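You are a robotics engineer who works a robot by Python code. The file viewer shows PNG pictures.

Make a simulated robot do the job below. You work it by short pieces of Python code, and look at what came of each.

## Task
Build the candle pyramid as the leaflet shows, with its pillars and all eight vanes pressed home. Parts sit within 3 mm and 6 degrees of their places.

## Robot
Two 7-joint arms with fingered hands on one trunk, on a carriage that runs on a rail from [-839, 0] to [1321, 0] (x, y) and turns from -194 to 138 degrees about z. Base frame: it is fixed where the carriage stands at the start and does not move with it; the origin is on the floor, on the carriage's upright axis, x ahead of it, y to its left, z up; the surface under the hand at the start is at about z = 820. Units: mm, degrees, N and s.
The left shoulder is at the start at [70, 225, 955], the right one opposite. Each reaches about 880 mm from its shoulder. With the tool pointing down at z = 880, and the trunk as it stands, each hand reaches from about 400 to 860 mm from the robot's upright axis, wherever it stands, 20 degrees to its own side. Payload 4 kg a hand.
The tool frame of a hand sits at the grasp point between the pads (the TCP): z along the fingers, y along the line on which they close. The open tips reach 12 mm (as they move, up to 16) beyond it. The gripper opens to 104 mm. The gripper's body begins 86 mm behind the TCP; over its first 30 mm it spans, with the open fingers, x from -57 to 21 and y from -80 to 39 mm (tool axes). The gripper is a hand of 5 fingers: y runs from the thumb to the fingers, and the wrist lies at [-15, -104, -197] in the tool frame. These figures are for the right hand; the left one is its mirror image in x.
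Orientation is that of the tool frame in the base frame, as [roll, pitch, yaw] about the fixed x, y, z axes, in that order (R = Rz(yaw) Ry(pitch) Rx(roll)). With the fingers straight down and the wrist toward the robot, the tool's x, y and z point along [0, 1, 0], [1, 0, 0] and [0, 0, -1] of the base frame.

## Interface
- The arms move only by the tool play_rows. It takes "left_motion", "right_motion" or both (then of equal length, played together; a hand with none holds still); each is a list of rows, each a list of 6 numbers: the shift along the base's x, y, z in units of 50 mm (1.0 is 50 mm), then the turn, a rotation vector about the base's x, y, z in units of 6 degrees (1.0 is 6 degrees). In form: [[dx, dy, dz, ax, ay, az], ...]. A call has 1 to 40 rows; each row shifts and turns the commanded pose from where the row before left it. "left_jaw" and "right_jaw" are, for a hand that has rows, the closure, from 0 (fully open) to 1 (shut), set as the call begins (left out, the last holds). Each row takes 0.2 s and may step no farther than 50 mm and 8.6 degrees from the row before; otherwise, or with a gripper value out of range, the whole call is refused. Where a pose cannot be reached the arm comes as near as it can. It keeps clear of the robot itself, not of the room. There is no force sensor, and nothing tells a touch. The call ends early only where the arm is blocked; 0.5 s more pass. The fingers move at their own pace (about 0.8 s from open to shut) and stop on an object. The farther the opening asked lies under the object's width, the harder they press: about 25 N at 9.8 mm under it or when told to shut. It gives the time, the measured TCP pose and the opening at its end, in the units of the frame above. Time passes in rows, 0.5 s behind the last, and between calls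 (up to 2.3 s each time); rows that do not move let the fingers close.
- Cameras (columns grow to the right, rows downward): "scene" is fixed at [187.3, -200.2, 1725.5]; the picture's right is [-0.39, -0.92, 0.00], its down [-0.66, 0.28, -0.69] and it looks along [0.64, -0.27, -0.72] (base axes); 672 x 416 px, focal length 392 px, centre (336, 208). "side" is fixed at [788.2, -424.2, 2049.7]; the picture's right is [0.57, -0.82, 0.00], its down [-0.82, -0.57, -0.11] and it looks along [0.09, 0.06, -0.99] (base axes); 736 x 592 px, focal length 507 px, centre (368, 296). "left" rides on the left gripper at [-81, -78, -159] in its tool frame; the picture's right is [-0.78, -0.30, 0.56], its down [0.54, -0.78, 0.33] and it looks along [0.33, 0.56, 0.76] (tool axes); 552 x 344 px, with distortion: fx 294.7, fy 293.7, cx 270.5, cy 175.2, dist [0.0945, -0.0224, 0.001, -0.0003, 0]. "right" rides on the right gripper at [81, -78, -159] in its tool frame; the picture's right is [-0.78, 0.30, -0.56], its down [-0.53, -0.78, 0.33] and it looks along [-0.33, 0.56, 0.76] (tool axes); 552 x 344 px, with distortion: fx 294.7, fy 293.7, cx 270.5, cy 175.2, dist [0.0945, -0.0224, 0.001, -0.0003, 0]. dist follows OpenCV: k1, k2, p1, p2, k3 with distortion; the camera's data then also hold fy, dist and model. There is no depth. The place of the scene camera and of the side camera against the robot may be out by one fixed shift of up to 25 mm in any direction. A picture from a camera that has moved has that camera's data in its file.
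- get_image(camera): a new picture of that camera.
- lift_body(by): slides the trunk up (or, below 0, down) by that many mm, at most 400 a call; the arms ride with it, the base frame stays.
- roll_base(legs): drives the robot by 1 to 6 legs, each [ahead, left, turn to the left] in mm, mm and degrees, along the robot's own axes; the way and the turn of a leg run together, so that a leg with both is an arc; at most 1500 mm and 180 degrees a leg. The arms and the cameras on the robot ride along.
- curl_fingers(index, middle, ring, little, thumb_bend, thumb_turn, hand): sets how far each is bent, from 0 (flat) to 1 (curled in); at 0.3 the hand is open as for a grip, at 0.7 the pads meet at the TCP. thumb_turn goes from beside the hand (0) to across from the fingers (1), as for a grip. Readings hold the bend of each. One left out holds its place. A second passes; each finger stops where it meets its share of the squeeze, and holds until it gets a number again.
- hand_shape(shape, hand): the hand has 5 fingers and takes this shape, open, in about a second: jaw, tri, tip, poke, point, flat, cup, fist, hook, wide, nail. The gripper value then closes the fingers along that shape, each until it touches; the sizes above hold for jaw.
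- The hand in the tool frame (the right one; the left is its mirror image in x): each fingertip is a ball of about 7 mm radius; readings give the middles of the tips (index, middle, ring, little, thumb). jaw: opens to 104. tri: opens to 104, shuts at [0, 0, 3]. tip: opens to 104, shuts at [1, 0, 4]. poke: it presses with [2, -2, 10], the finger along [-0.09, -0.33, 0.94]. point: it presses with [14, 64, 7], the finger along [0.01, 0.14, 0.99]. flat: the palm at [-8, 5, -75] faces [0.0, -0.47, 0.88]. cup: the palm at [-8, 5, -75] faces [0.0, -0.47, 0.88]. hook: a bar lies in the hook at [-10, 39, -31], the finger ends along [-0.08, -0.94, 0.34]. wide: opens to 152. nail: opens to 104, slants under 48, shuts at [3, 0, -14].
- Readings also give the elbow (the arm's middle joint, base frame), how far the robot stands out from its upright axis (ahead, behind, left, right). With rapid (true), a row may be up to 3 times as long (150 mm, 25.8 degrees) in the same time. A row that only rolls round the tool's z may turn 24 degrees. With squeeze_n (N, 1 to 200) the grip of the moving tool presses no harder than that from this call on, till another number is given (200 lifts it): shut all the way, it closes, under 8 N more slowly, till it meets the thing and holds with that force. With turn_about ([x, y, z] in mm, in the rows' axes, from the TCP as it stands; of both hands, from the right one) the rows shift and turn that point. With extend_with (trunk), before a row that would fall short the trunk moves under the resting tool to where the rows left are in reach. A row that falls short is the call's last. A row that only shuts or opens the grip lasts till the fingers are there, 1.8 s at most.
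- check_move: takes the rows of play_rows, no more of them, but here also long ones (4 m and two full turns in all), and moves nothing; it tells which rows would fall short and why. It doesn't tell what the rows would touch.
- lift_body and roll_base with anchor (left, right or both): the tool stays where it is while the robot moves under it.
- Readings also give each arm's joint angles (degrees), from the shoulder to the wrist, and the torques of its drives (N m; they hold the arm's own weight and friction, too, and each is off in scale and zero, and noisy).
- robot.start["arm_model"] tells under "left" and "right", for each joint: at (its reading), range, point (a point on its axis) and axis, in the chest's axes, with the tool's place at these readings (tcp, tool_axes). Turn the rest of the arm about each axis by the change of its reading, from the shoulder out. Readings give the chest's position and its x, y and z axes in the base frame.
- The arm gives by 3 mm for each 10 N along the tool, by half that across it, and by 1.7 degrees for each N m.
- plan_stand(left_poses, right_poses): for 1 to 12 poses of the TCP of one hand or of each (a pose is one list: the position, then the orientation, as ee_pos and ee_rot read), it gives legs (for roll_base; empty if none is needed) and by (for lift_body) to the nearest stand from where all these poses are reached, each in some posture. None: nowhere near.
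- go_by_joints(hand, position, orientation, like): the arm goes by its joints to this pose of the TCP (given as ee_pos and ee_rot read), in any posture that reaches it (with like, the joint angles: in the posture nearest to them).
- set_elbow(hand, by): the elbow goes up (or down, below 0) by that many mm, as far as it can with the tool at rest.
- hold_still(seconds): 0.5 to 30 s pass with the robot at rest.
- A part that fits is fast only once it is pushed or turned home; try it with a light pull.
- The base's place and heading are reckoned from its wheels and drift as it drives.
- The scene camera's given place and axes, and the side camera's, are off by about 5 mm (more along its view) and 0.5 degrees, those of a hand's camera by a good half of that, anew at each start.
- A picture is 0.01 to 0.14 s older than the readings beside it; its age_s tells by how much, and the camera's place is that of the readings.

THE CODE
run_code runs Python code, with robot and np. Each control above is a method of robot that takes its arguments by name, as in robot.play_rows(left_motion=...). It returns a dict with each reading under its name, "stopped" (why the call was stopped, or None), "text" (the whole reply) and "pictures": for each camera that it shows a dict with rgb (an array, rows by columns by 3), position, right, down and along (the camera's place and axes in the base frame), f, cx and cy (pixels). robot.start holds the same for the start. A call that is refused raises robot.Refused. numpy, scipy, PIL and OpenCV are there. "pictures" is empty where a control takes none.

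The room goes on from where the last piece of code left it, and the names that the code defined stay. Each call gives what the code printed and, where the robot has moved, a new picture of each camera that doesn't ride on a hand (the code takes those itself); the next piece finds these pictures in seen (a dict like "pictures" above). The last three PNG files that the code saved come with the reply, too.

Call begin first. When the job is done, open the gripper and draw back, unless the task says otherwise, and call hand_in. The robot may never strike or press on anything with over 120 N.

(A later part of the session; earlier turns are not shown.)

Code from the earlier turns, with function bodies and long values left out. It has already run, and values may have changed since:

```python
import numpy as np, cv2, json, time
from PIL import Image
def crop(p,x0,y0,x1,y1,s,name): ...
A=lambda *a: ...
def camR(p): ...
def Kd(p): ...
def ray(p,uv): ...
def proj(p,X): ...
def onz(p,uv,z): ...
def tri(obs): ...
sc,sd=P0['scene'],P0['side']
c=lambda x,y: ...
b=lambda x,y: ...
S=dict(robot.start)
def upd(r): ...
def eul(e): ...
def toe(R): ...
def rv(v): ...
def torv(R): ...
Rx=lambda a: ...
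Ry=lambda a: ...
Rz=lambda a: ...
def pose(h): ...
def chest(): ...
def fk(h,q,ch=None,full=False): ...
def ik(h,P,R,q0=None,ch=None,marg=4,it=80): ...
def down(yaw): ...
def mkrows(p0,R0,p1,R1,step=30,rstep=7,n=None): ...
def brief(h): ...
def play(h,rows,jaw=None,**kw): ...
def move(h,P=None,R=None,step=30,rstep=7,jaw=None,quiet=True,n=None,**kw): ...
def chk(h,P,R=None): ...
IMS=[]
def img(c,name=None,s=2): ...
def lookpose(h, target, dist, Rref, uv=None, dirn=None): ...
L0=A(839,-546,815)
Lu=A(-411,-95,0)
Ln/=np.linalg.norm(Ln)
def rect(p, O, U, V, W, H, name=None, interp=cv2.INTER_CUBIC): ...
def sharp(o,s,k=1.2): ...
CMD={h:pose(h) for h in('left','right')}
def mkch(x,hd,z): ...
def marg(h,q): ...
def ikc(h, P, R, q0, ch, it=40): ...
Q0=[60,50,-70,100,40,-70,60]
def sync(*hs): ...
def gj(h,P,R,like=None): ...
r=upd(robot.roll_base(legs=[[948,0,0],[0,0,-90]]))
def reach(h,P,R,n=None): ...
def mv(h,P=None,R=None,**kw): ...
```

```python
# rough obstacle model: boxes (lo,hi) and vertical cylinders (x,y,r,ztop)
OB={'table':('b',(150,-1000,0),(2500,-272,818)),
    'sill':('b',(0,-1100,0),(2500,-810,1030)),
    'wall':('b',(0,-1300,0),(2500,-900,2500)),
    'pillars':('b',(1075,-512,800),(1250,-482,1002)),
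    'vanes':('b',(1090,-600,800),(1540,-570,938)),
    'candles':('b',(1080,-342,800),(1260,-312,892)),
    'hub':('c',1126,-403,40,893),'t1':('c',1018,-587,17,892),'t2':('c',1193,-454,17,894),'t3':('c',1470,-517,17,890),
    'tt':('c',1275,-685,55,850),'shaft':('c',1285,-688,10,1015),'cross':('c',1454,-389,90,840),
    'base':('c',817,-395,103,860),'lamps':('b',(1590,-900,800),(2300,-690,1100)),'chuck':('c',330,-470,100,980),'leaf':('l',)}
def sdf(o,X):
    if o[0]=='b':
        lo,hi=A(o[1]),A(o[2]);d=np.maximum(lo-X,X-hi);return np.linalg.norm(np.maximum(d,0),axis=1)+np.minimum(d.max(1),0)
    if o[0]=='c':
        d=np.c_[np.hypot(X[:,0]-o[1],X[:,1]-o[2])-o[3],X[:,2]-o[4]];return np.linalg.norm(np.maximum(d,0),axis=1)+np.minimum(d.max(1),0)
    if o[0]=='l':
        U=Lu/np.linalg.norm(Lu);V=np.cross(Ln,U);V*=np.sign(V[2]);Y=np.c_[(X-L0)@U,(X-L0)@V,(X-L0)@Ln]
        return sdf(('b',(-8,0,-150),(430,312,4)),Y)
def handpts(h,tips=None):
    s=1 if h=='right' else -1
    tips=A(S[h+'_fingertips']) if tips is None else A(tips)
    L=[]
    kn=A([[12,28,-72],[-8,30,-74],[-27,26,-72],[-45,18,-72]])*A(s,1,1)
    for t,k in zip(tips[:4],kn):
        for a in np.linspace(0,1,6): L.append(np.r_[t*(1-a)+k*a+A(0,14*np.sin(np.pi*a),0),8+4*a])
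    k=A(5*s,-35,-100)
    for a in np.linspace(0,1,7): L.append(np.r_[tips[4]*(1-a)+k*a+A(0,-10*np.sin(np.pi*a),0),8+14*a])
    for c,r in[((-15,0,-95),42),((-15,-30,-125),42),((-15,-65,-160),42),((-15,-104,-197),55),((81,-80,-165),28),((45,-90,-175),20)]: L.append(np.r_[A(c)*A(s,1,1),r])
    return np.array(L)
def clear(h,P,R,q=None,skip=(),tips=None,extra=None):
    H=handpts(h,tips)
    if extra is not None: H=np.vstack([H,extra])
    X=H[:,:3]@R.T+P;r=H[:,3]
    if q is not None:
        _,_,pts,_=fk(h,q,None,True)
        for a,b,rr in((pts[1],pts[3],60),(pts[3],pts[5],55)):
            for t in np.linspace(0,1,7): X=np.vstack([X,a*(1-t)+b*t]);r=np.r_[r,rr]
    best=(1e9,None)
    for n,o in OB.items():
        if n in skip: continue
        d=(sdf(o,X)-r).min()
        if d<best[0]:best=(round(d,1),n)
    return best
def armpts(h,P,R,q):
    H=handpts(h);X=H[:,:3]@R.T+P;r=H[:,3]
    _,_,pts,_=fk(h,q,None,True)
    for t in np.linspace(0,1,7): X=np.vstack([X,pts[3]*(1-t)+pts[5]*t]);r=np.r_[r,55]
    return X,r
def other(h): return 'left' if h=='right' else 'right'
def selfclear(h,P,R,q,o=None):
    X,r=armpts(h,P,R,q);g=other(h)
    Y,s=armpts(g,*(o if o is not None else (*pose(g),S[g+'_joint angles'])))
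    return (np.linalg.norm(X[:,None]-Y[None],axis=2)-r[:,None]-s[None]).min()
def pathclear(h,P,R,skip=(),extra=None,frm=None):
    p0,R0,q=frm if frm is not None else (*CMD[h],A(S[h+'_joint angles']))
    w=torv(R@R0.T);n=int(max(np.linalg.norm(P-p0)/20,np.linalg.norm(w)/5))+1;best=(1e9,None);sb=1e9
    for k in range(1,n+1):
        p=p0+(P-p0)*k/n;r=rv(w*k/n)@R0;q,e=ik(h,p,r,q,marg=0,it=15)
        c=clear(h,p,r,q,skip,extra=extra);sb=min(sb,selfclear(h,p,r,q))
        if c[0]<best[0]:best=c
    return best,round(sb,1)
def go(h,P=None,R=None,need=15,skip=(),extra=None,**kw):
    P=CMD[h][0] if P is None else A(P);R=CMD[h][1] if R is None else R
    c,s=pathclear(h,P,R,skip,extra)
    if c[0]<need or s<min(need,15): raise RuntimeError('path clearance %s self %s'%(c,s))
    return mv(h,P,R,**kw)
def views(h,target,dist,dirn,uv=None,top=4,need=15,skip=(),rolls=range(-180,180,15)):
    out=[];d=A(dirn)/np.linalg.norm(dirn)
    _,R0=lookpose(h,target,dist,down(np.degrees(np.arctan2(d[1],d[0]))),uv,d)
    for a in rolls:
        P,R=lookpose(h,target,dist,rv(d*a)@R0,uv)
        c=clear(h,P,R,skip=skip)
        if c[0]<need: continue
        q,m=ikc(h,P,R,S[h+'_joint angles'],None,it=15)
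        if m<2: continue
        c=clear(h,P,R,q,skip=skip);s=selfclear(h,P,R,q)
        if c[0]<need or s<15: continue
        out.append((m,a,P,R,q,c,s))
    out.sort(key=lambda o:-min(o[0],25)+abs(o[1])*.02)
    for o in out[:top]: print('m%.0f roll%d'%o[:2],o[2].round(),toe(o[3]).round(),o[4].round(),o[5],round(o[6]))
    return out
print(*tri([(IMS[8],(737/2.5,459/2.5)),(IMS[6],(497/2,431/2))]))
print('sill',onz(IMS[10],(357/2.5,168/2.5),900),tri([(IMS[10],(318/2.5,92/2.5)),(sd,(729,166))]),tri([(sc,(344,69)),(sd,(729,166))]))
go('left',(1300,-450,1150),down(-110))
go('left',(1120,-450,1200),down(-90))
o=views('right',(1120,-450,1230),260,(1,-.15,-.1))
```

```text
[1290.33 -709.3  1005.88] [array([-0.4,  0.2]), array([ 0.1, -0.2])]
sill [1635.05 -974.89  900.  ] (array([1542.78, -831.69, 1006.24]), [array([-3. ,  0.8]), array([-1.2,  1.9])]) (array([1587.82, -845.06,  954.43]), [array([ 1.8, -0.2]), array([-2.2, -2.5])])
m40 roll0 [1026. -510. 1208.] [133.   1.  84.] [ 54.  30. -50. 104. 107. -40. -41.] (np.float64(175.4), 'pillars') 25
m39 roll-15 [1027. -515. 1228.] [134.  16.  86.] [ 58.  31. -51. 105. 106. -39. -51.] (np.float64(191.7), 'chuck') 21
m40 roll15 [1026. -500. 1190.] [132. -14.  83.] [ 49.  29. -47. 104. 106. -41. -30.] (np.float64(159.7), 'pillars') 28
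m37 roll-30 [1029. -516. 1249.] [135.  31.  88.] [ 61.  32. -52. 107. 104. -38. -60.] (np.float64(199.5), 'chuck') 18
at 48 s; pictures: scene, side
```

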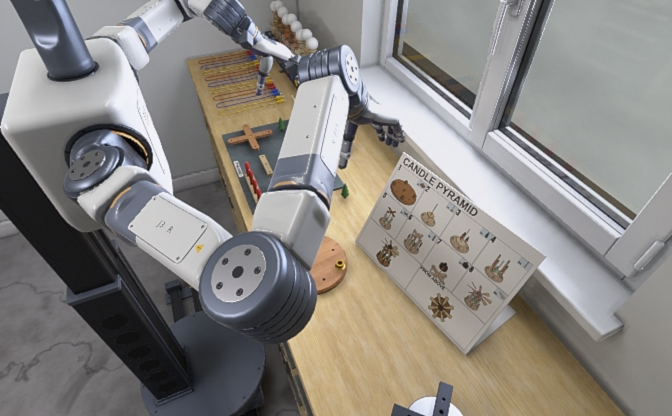

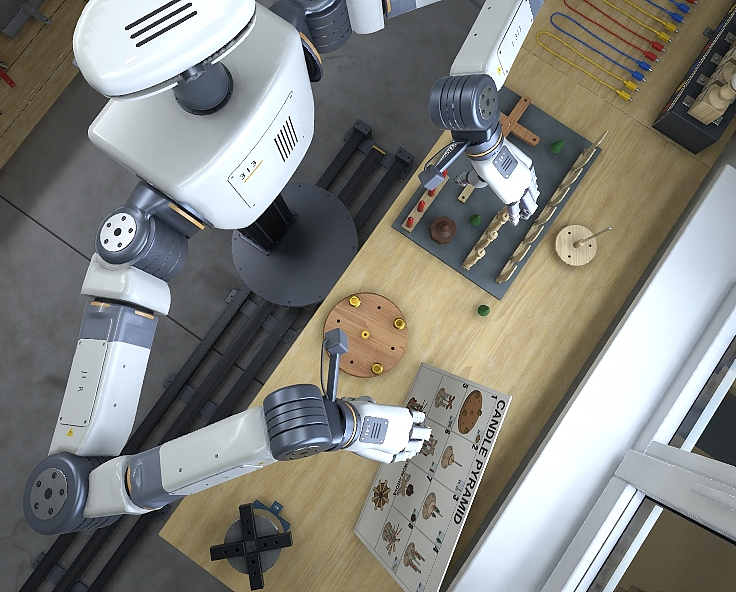

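```python
sh=A(4,-20,-5)
for n,o_ in OB.items():
    if n in('table','sill','wall'):continue
    if o_[0]=='b':OB[n]=('b',A(o_[1])+sh,A(o_[2])+sh)
    if o_[0]=='c':OB[n]=('c',o_[1]+sh[0],o_[2]+sh[1],o_[3],o_[4]+sh[2])
L0=L0+sh
o=views('right',(1120,-450,1235),270,(1,0,0),top=2,uv=(200,110))
go('right',o[0][2],o[0][3])
def shape(h,s):
    r=upd(robot.hand_shape(shape=s,hand=h));return r
def jaw(h,v,sq=None,n=1):
    kw={} if sq is None else {'squeeze_n':sq}
    r=play(h,[[0]*6]*n,v,**kw);return S[h+'_finger_gap']
def sideview(p,C,u,v,w=200,hgt=200,s=3):
    u=A(u);v=A(v);return rect(p,A(C)-u*w/2-v*hgt/2,u*w,v*hgt,int(w*s),int(hgt*s))
def mosaic(L,nc,name):
    h=max(x.shape[0] for x in L);w=max(x.shape[1] for x in L);nr=(len(L)+nc-1)//nc
    M=np.zeros((nr*h,nc*w,3),np.uint8)
    for i,x in enumerate(L):M[i//nc*h:i//nc*h+x.shape[0],i%nc*w:i%nc*w+x.shape[1]]=x
    Image.fromarray(M).save(name)
L=[]
for s in('jaw','tri','tip'):
    shape('left',s)
    for v in(.5,.8,.95):
        jaw('left',v);p=img('right');print(s,v,S['left_finger_gap'],S['left_bend'],S['left_fingertips'])
        L.append(sideview(p,(1120,-450,1250),(0,-1,0),(0,0,1),170,150,2.8))
mosaic(L,3,'a.png');crop(p,0,0,552,344,2,'b.png')
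```

```text
m45 roll0 [1026. -526. 1200.] [129.   1.  92.] [ 49.  22. -40.  93. 115. -54. -56.] (np.float64(170.4), 'pillars') 30
m46 roll-15 [1026. -533. 1221.] [129.  16.  92.] [ 52.  23. -41.  95. 115. -52. -67.] (np.float64(191.5), 'pillars') 30
jaw 0.5 51.4 [0.5, 0.5, 0.5, 0.5, 0.5, 1.0] [[-5.9, 33.3, 4.3], [11.3, 32.4, 3.3], [26.7, 34.1, 0.2], [41.2, 36.4, -11.1], [0.1, -33.4, 2.8]]
jaw 0.8 21.1 [0.63, 0.63, 0.62, 0.62, 0.62, 1.0] [[-5.7, 16.1, 3.4], [10.5, 16.6, 4.0], [27.2, 18.0, 0.1], [42.6, 19.9, -12.1], [-0.2, -16.6, 2.7]]
jaw 0.95 7.3 [0.71, 0.7, 0.68, 0.68, 0.75, 1.0] [[-4.6, 6.5, 3.2], [10.8, 8.0, 3.0], [26.7, 10.2, 0.5], [42.7, 11.9, -12.3], [0.9, -2.8, -0.4]]
tri 0.5 51.2 [0.5, 0.5, 0.95, 0.96, 0.5, 1.0] [[-8.8, 33.7, 4.7], [9.0, 33.4, 4.1], [24.9, -6.5, -56.7], [36.3, -7.9, -61.6], [-0.6, -33.9, 3.6]]
tri 0.8 20.6 [0.62, 0.63, 0.95, 0.96, 0.62, 1.0] [[-8.2, 17.2, 4.3], [9.1, 16.5, 2.6], [24.9, -6.8, -54.7], [37.6, -7.6, -61.8], [0.6, -18.5, 3.6]]
tri 0.95 4.9 [0.68, 0.69, 0.95, 0.96, 0.68, 1.0] [[-9.4, 9.0, 3.5], [8.6, 9.4, 3.0], [24.9, -6.5, -55.6], [37.6, -7.6, -61.8], [-0.5, -10.2, 3.9]]
tip 0.5 51.8 [0.5, 0.93, 0.95, 0.96, 0.5, 1.0] [[0.1, 33.9, 3.8], [9.0, -3.9, -46.8], [25.0, -7.3, -55.3], [35.5, -8.6, -60.4], [0.0, -33.6, 3.4]]
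tip 0.8 17.0 [0.63, 0.93, 0.95, 0.96, 0.63, 1.0] [[-1.2, 15.1, 3.3], [8.7, -4.0, -47.2], [25.5, -6.5, -55.5], [37.5, -7.6, -62.3], [0.1, -17.6, 3.2]]
tip 0.95 7.7 [0.71, 0.96, 0.98, 0.99, 0.67, 1.0] [[-1.6, 5.5, 1.7], [9.0, -4.1, -52.0], [25.2, -7.1, -61.0], [36.1, -8.4, -64.9], [-0.6, -6.1, 1.1]]
at 68 s; pictures: scene, side, a.png, b.png
```

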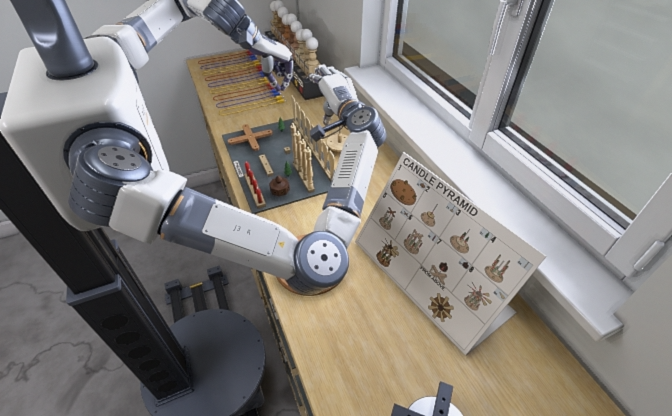

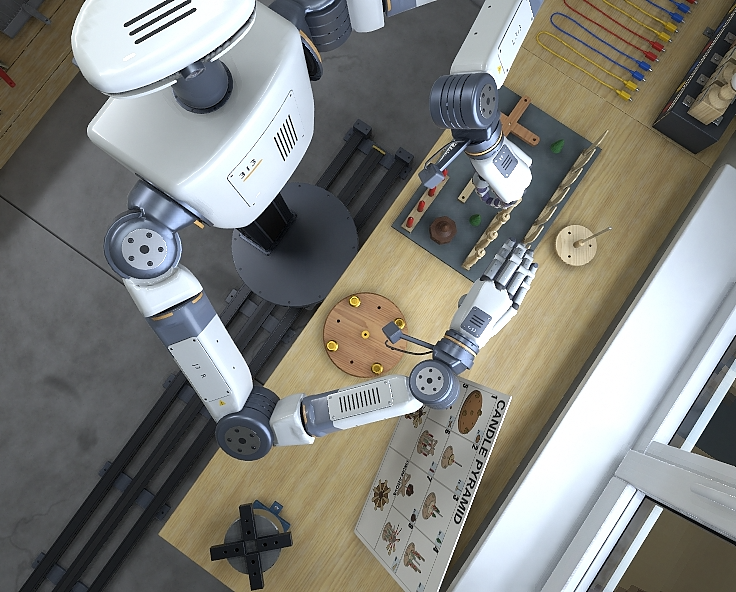

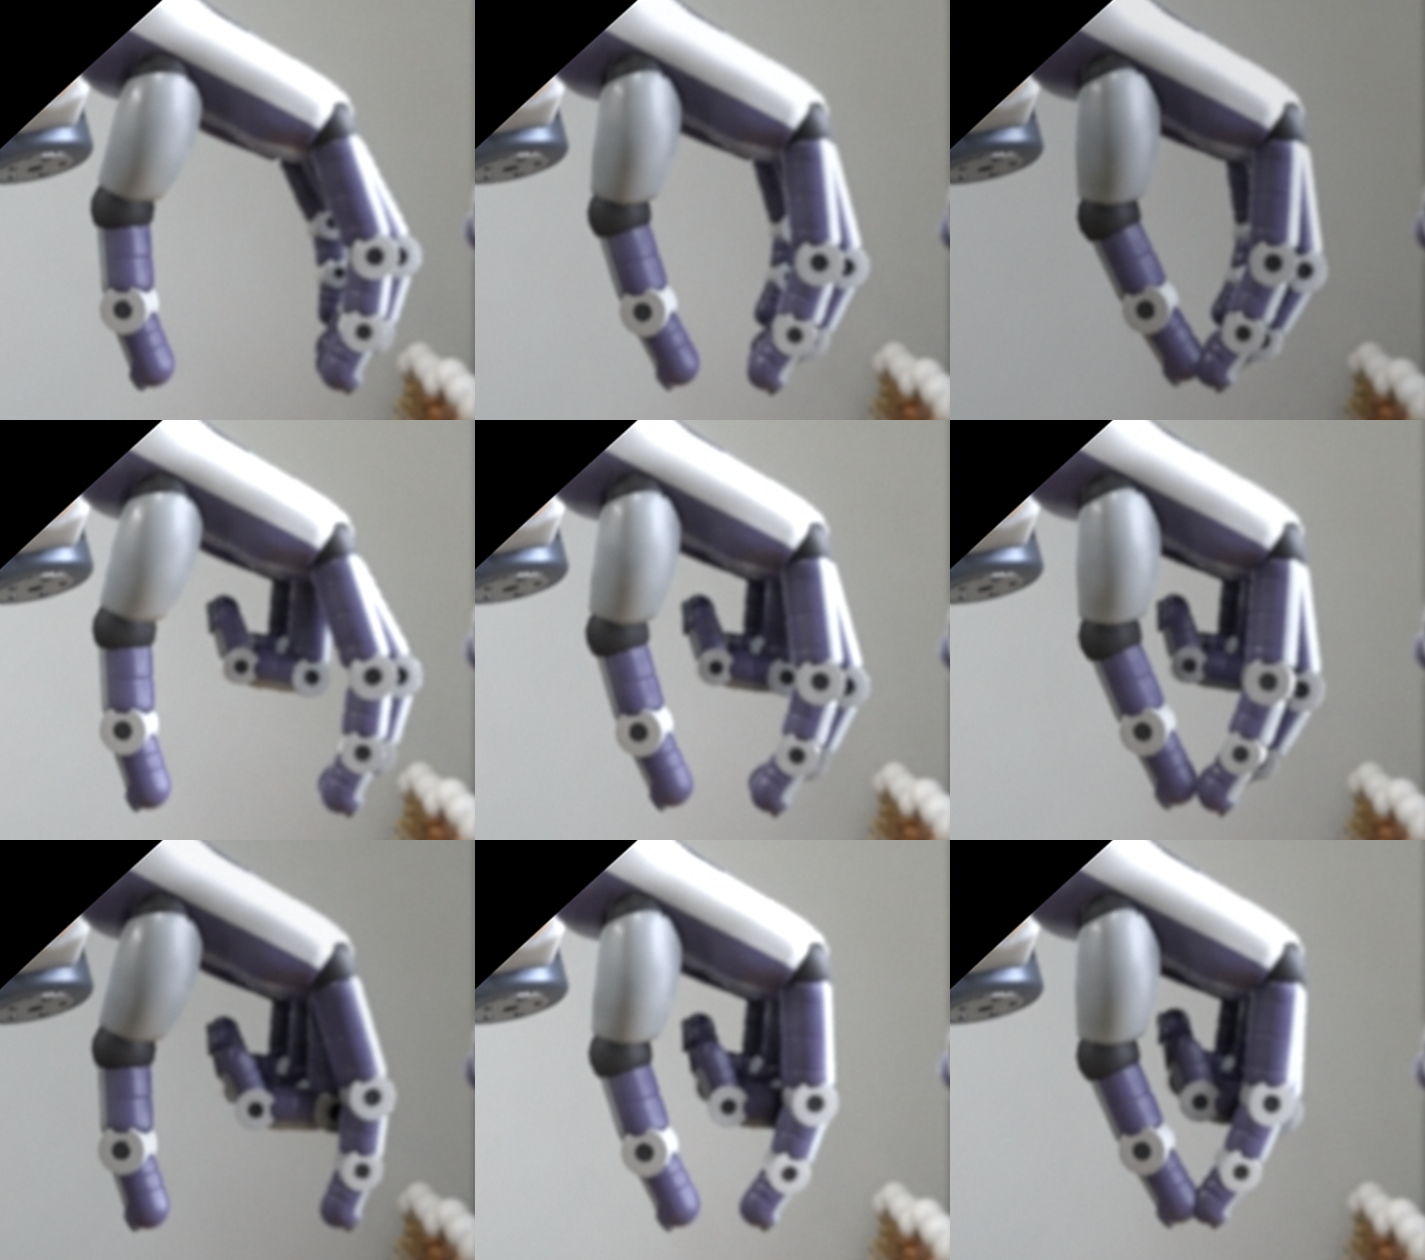

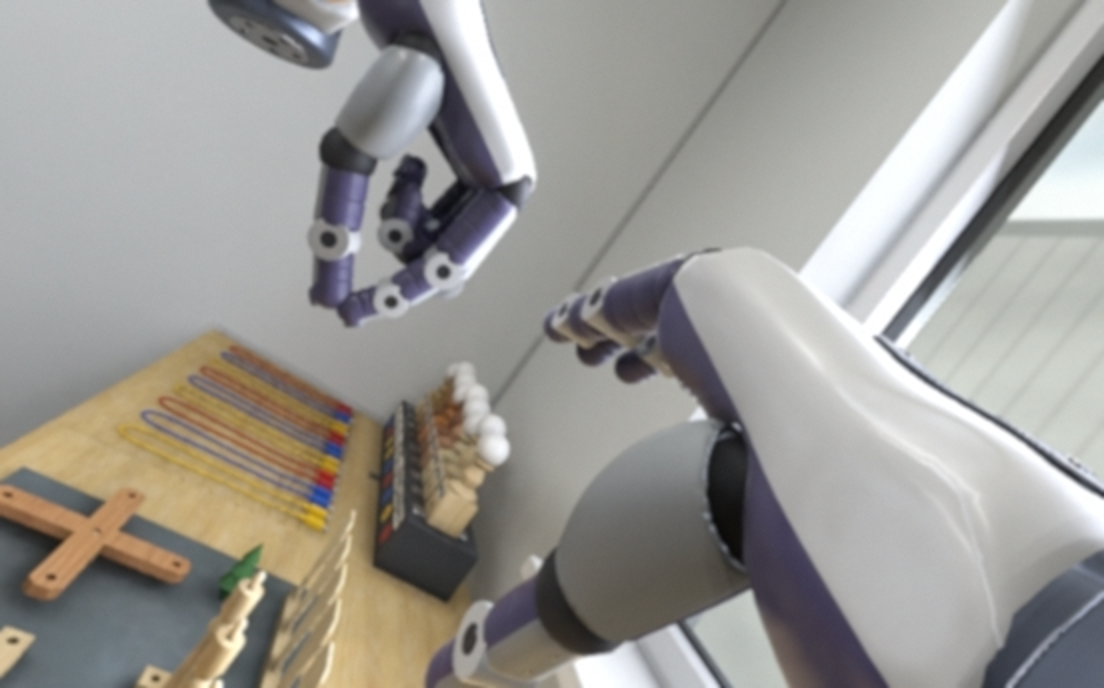

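```python
shape('left','tri');jaw('left',.5)
go('left',(1380,-430,1220),down(-90))
jaw('right',.9)
print('hub');o1=views('right',(1130,-423,860),230,(1,0.1,-.35),uv=(170,130))
print('tree');o2=views('right',(1022,-607,850),250,(.7,-.7,-.35),uv=(170,150))
print('tree');o3=views('right',(1022,-607,850),250,(.3,-.9,-.3),uv=(170,150))
```

```text
hub
m27 roll-75 [1108. -464.  949.] [174.  66. 145.] [  32.   14.  -54.   85.   99.  -53. -145.] (np.float64(17.0), 'pillars') 319
m26 roll-135 [1098. -380.  945.] [ -83.   42. -102.] [  70.   22. -121.  100.   26.   12. -102.] (np.float64(18.1), 'candles') 365
m16 roll-90 [1108. -443.  956.] [-148.   72. -175.] [  27.   15.  -52.   91.   93.  -54. -156.] (np.float64(37.2), 'pillars') 321
m4 roll-105 [1106. -421.  958.] [-110.   67. -134.] [  26.   17.  -55.   95.   90.  -52. -168.] (np.float64(46.3), 'hub') 331
tree
m52 roll-30 [ 933. -617.  904.] [142.  28.  57.] [ 30.  29. -54.  83.  98. -10. -88.] (np.float64(32.2), 'leaf') 492
m56 roll-45 [ 944. -613.  920.] [147.  42.  65.] [ 39.  33. -68.  87.  61.  -4. -56.] (np.float64(45.0), 'leaf') 468
m54 roll-60 [ 958. -606.  933.] [156.  54.  77.] [ 40.  32. -69.  90.  36.  -8. -44.] (np.float64(46.2), 't1') 445
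m50 roll-75 [ 973. -596.  942.] [175.  65.  99.] [ 41.  32. -72.  94.  23. -12. -45.] (np.float64(45.4), 't1') 426
tree
m44 roll0 [ 927. -565.  865.] [137.   0.  20.] [ 20.  27. -63.  91. 120.  36. -83.] (np.float64(19.4), 'base') 483
m36 roll-15 [ 930. -571.  884.] [138.  14.  24.] [  26.   29.  -69.   94.  128.   38. -100.] (np.float64(35.0), 'leaf') 483
m29 roll-30 [ 937. -574.  902.] [140.  28.  30.] [  32.   29.  -75.   96.  135.   42. -116.] (np.float64(52.2), 'leaf') 460
m45 roll-60 [ 964. -575.  932.] [153.  55.  48.] [ 31.  24. -70.  99. -33. -42.  18.] (np.float64(46.5), 't1') 408
at 75 s; pictures: scene, side
```

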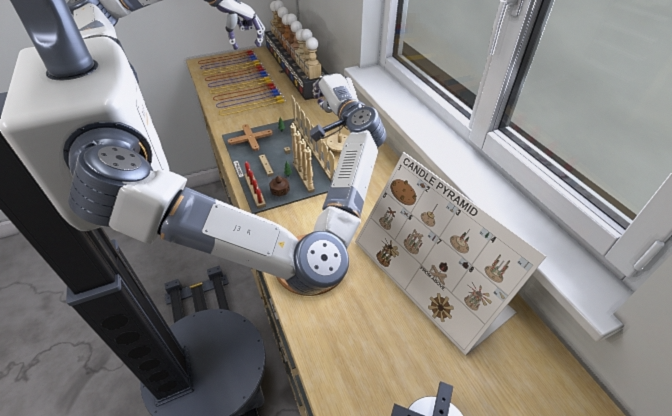

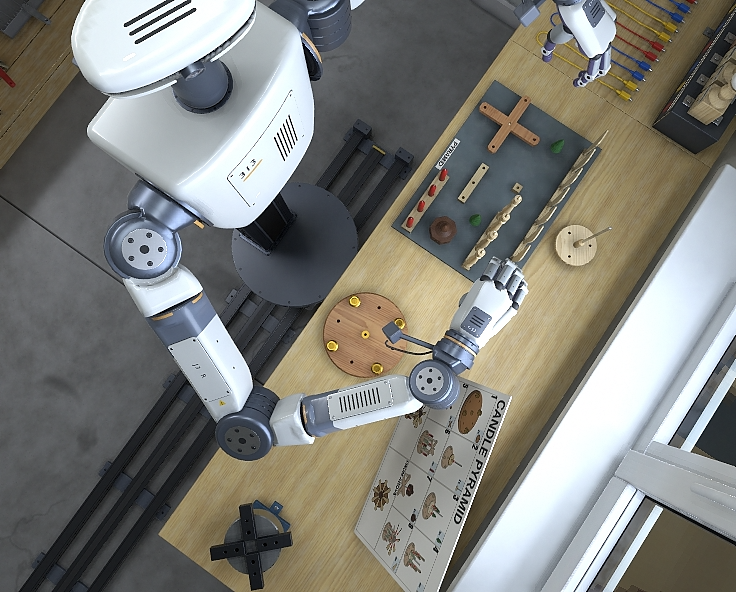

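```python
_,_,P,R,q,_,_=o2[1]
go('right',P+A(0,30,200),R);go('right',P,R,need=25,quiet=False)
p=img('right','a.png',2.5);print(p['id'],p['position'])
def vview(p,C,w=100,hgt=100,s=6):
    d=A(C)-p['position'];d[2]=0;d/=np.linalg.norm(d);u=np.cross(d,[0,0,1])
    return sideview(p,C,u,(0,0,1),w,hgt,s)
mosaic([vview(p,(1022,-607,850)),vview(p,(1280,-705,900),200,230,3)],2,'b.png')
```

```text
right pos [ 944.1 -614.7  919.1] rot [147.   41.6  64.9] gap 9.4 q [ 42.  33. -73.  86.  26.  -2. -18.] err [-0.37 -1.31 -1.09] [ 0.04 -0.07 -0.15]
20 [ 856.6 -442.2  933.9]
at 79 s; pictures: scene, side, a.png, b.png
```

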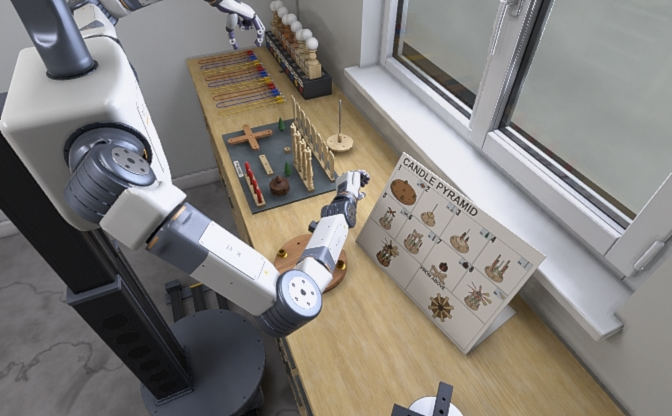

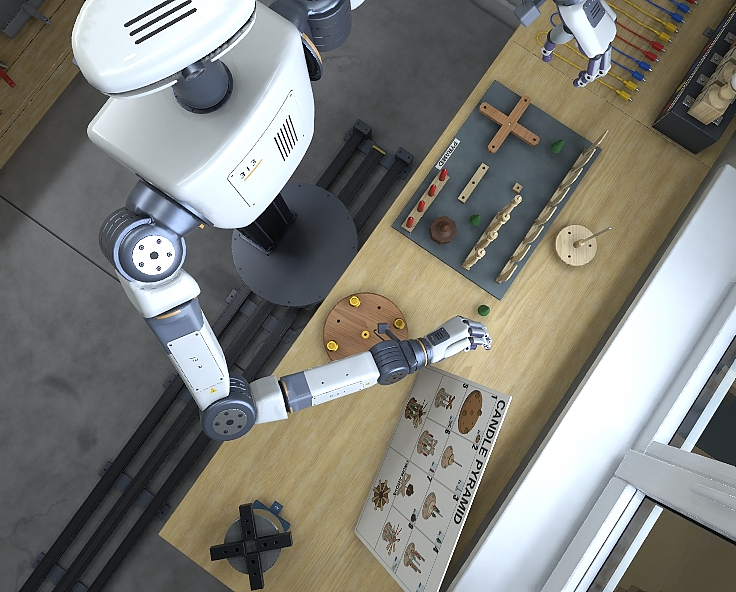

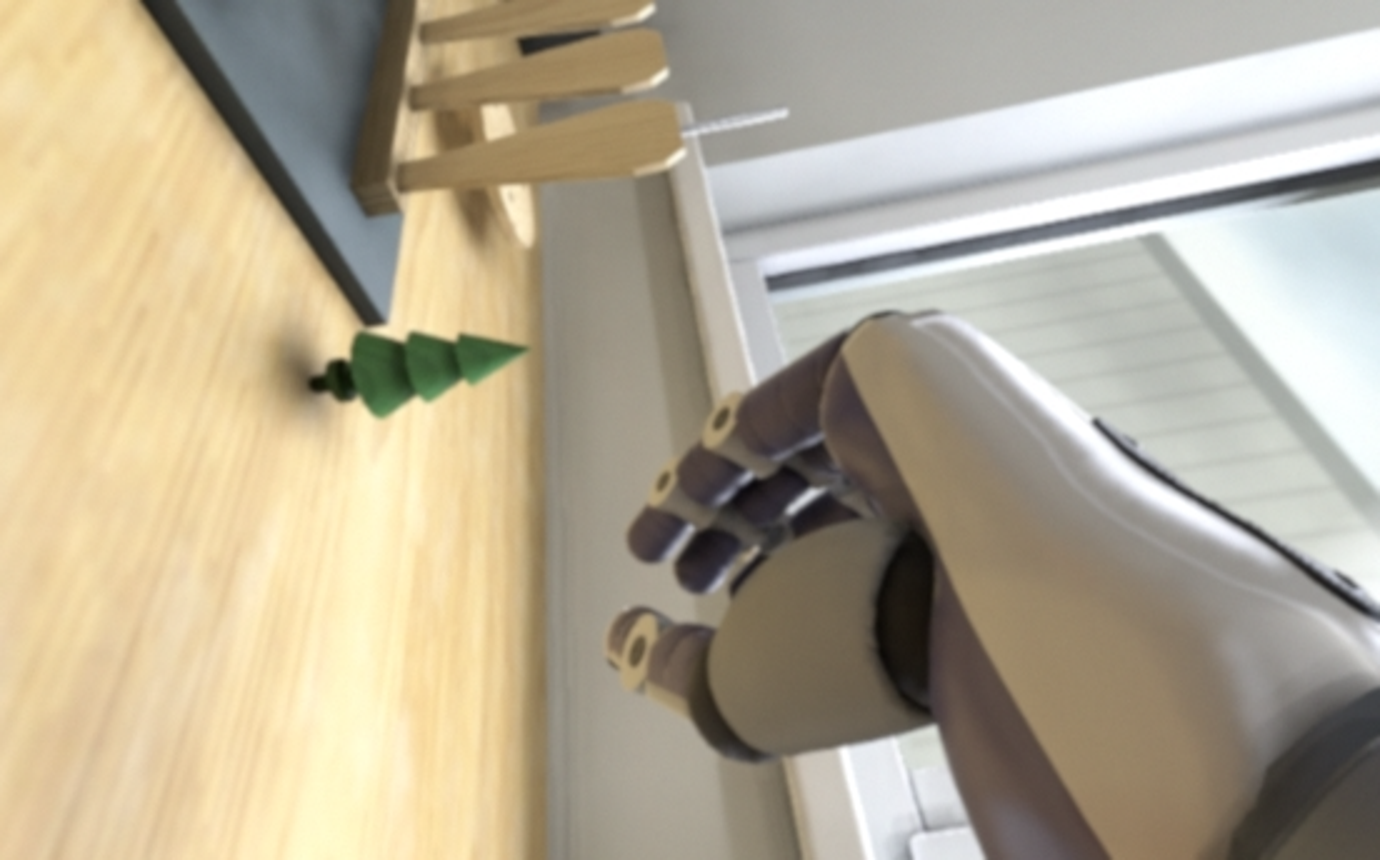

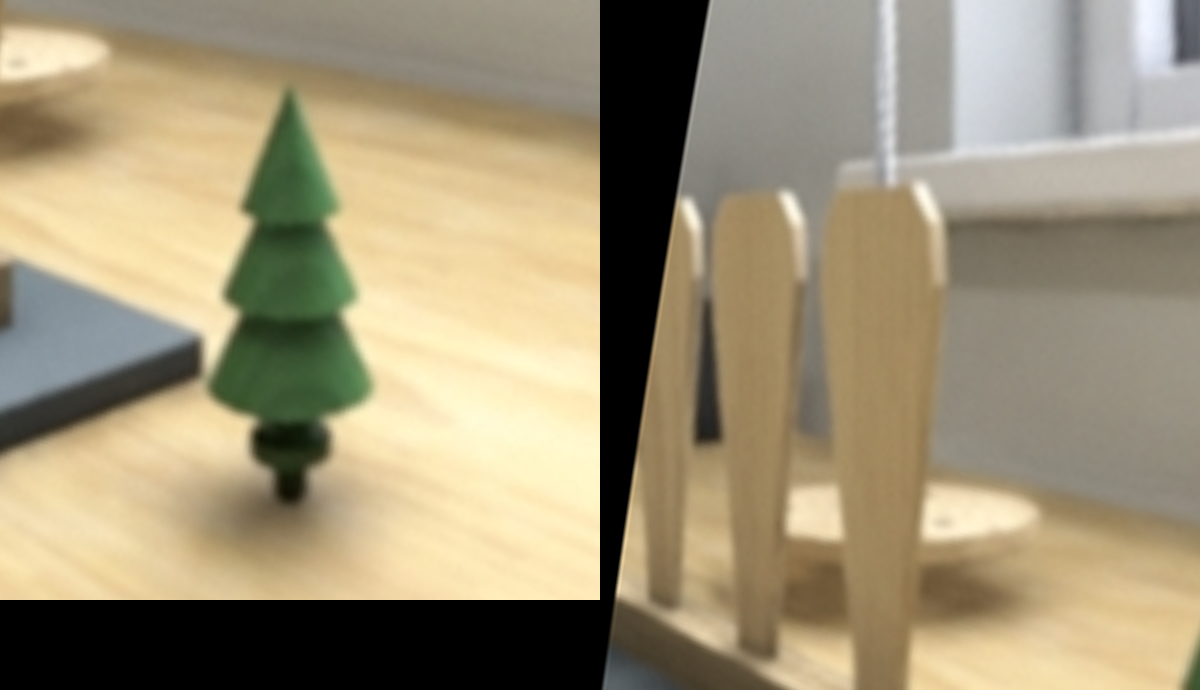

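```python
go('right',CMD['right'][0]+A(0,30,150))
o1=views('right',(1130,-423,850),210,(1,-0.35,-.3),uv=(150,100),need=25)
o2=views('right',(1130,-423,850),190,(1,-0.1,-.3),uv=(100,150),need=25)
```

```text
m43 roll-90 [1106. -445.  957.] [-158.   80.  147.] [ 36.  25. -82. 101.  -8.  -5. -40.] (np.float64(32.0), 'base') 318
m41 roll-105 [1116. -420.  960.] [ -93.   74. -145.] [ 34.  24. -84. 103. -11.  -7. -53.] (np.float64(30.9), 'base') 315
m40 roll-120 [1124. -395.  958.] [ -77.   61. -125.] [ 32.  24. -85. 104. -10.  -8. -72.] (np.float64(27.0), 'candles') 318
m43 roll-75 [1133. -446.  956.] [140.  70. 107.] [ 45.  20. -84.  85. -26.  28.   0.] (np.float64(26.7), 'base') 302
m44 roll-90 [1136. -419.  958.] [180.  81. 150.] [ 45.  21. -85.  89. -35.  26.  -6.] (np.float64(25.8), 'base') 305
m45 roll-105 [1137. -392.  953.] [-106.   76. -132.] [ 44.  22. -88.  93. -45.  24. -12.] (np.float64(25.0), 'base') 312
at 80 s; pictures: scene, side
```

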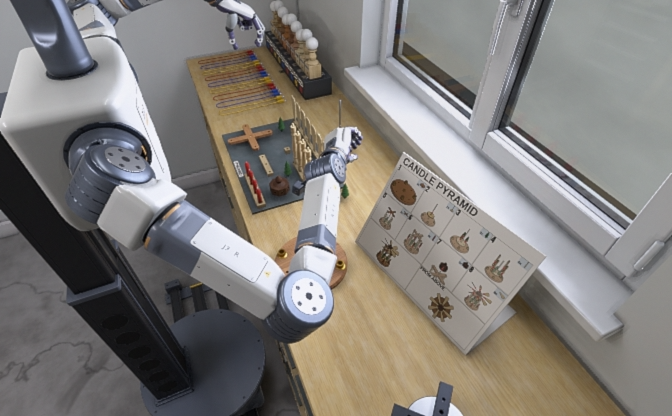

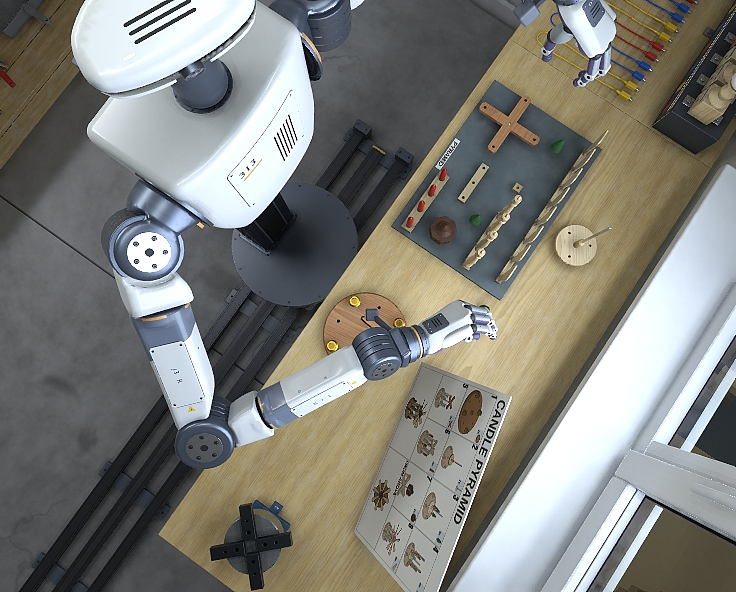

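```python
_,_,P,R,q,_,_=o1[1]
go('right',P+A(0,0,140),R);go('right',P,R,need=22,quiet=False)
p=img('right','a.png',2.5);print(p['id'],p['position'])
x=vview(p,(1130,-423,850),110,100,9);x=(255*(x/255.)**.6).astype(np.uint8)
mosaic([sharp(x,6)],1,'b.png')
```

```text
right pos [1114.7 -421.9  957.9] rot [ -92.7   74.5 -144.4] gap 9.4 q [ 35.  24. -84. 103. -15.  -7. -49.] err [-0.99 -1.51 -2.56] [-0.03 -0.25  0.1 ]
21 [ 938.8 -356.4  902.9]
at 84 s; pictures: scene, side, a.png, b.png
```

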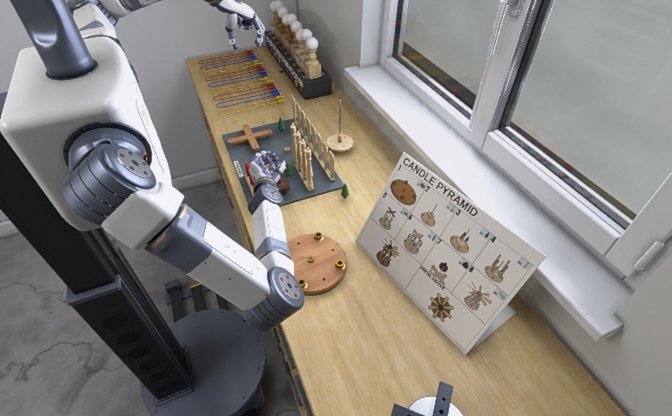

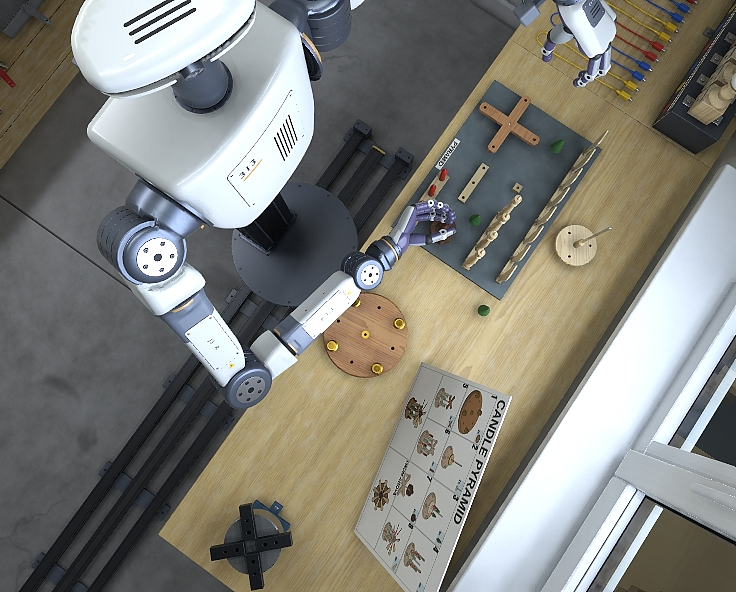

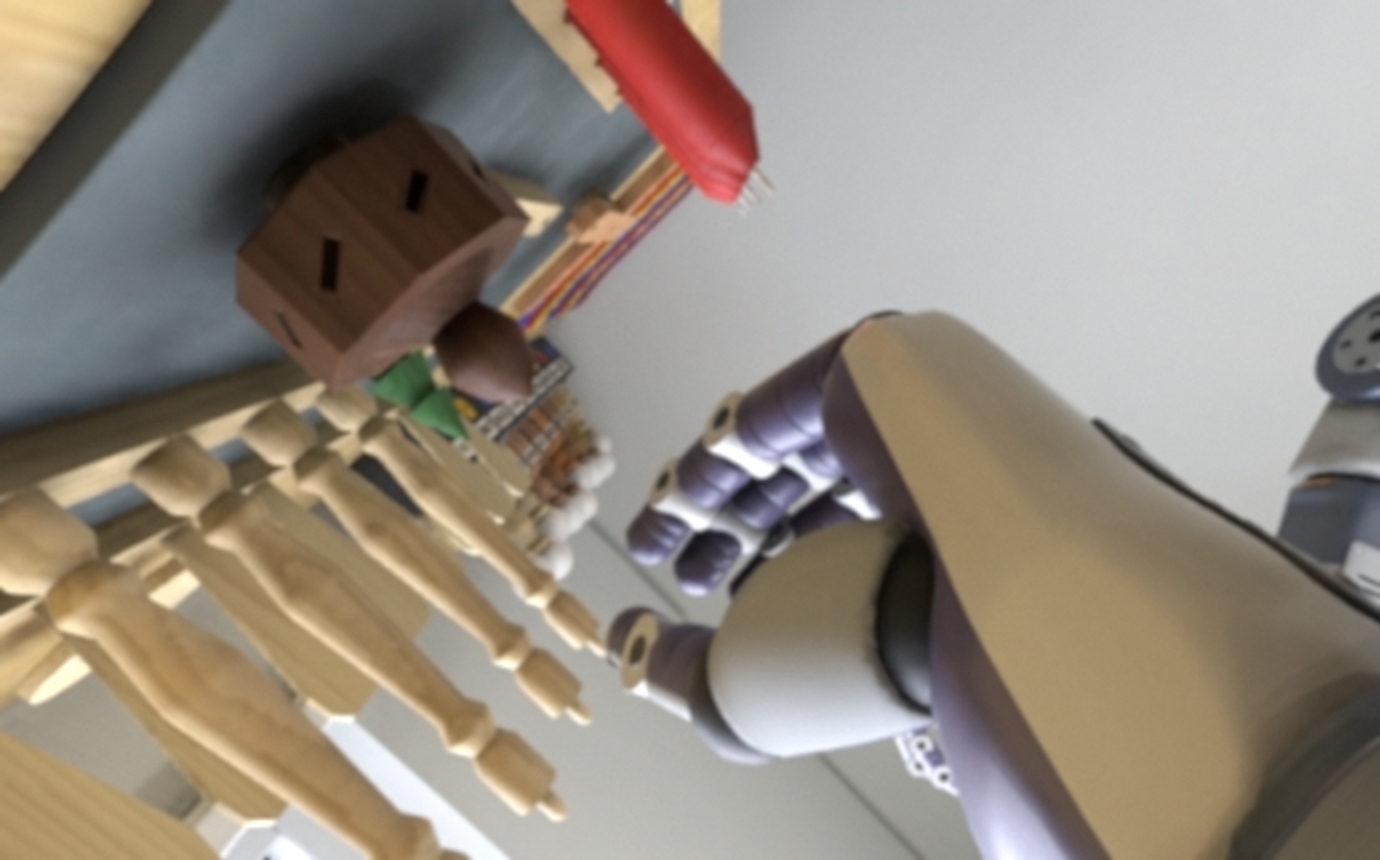

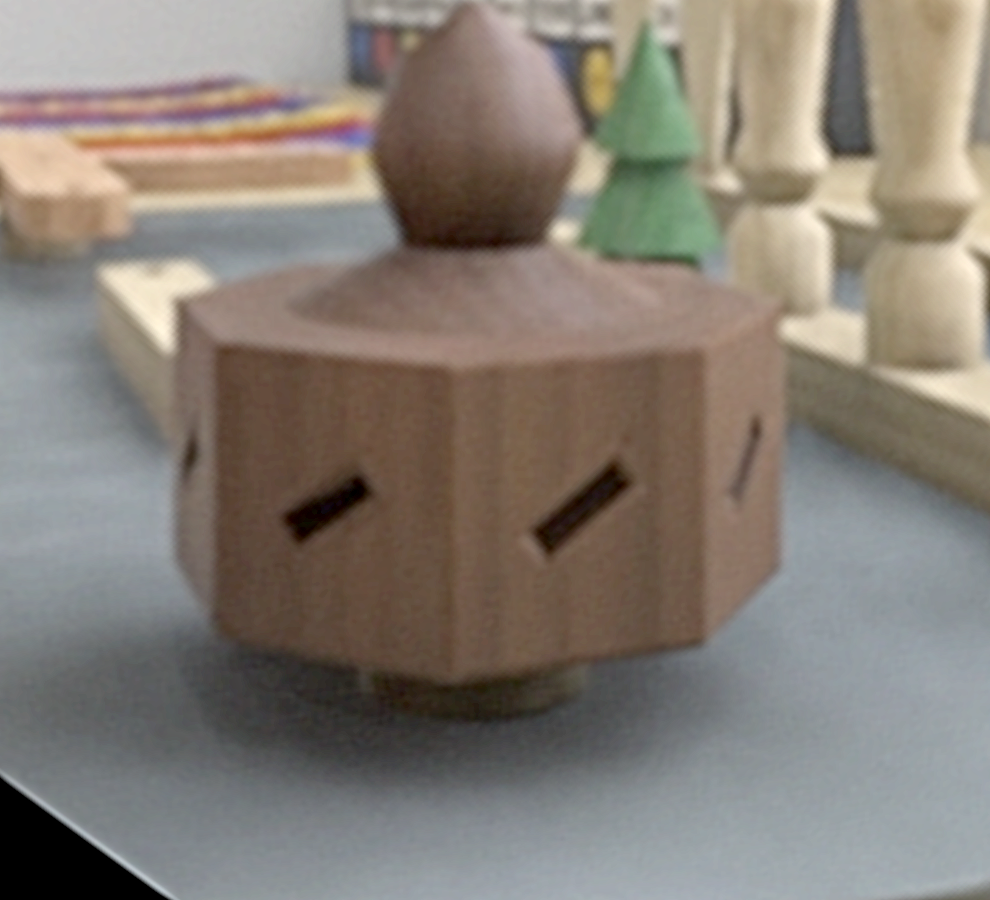

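```python
go('right',CMD['right'][0]+A(0,0,150))
B=A(821,-415,832)
o=views('right',B,250,(0.35,-.3,-.85),uv=(190,170),need=25)
P,R=lookpose('right',B,270,down(-30),uv=(180,190));print(P,ikc('right',P,R,Q0,None),clear('right',P,R))
go('right',P+A(0,0,120),R);go('right',P,R,quiet=False)
p=img('right','a.png',2.5);print(p['id'],p['position'])
def topview(p,C,w=100,s=6): return sideview(p,C,(1,0,0),(0,1,0),w,w,s)
mosaic([topview(p,B,220,4.5)],1,'b.png')
```

```text
m33 roll-15 [ 767. -447.  895.] [-179.    2.   66.] [ 41.  60. -69. 111.  71. -42. -22.] (np.float64(27.1), 'base') 598
m33 roll-30 [ 780. -452.  902.] [-176.    8.   79.] [ 45.  58. -73. 111.  71. -45. -33.] (np.float64(33.0), 'base') 576
m31 roll-45 [ 795. -453.  908.] [-172.   14.   93.] [ 49.  55. -76. 113.  70. -49. -43.] (np.float64(37.9), 'base') 554
m30 roll-60 [ 809. -450.  913.] [-166.   18.  108.] [ 52.  53. -78. 114.  67. -53. -52.] (np.float64(41.5), 'base') 536
[ 771.31 -443.3   918.42] (array([ 43.35,  62.37, -70.81, 114.91,  68.14, -41.59, -10.83]), np.float64(29.08716409682718)) (np.float64(51.2), 'base')
right pos [ 769.4 -442.6  918. ] rot [180.   -0.2  60. ] gap 9.4 q [ 44.  63. -72. 115.  69. -41. -12.] err [-1.91  0.7  -0.42] [ 0.17 -0.1  -0.  ]
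22 [ 740.1 -334.1 1077.1]
at 91 s; pictures: scene, side, a.png, b.png
```

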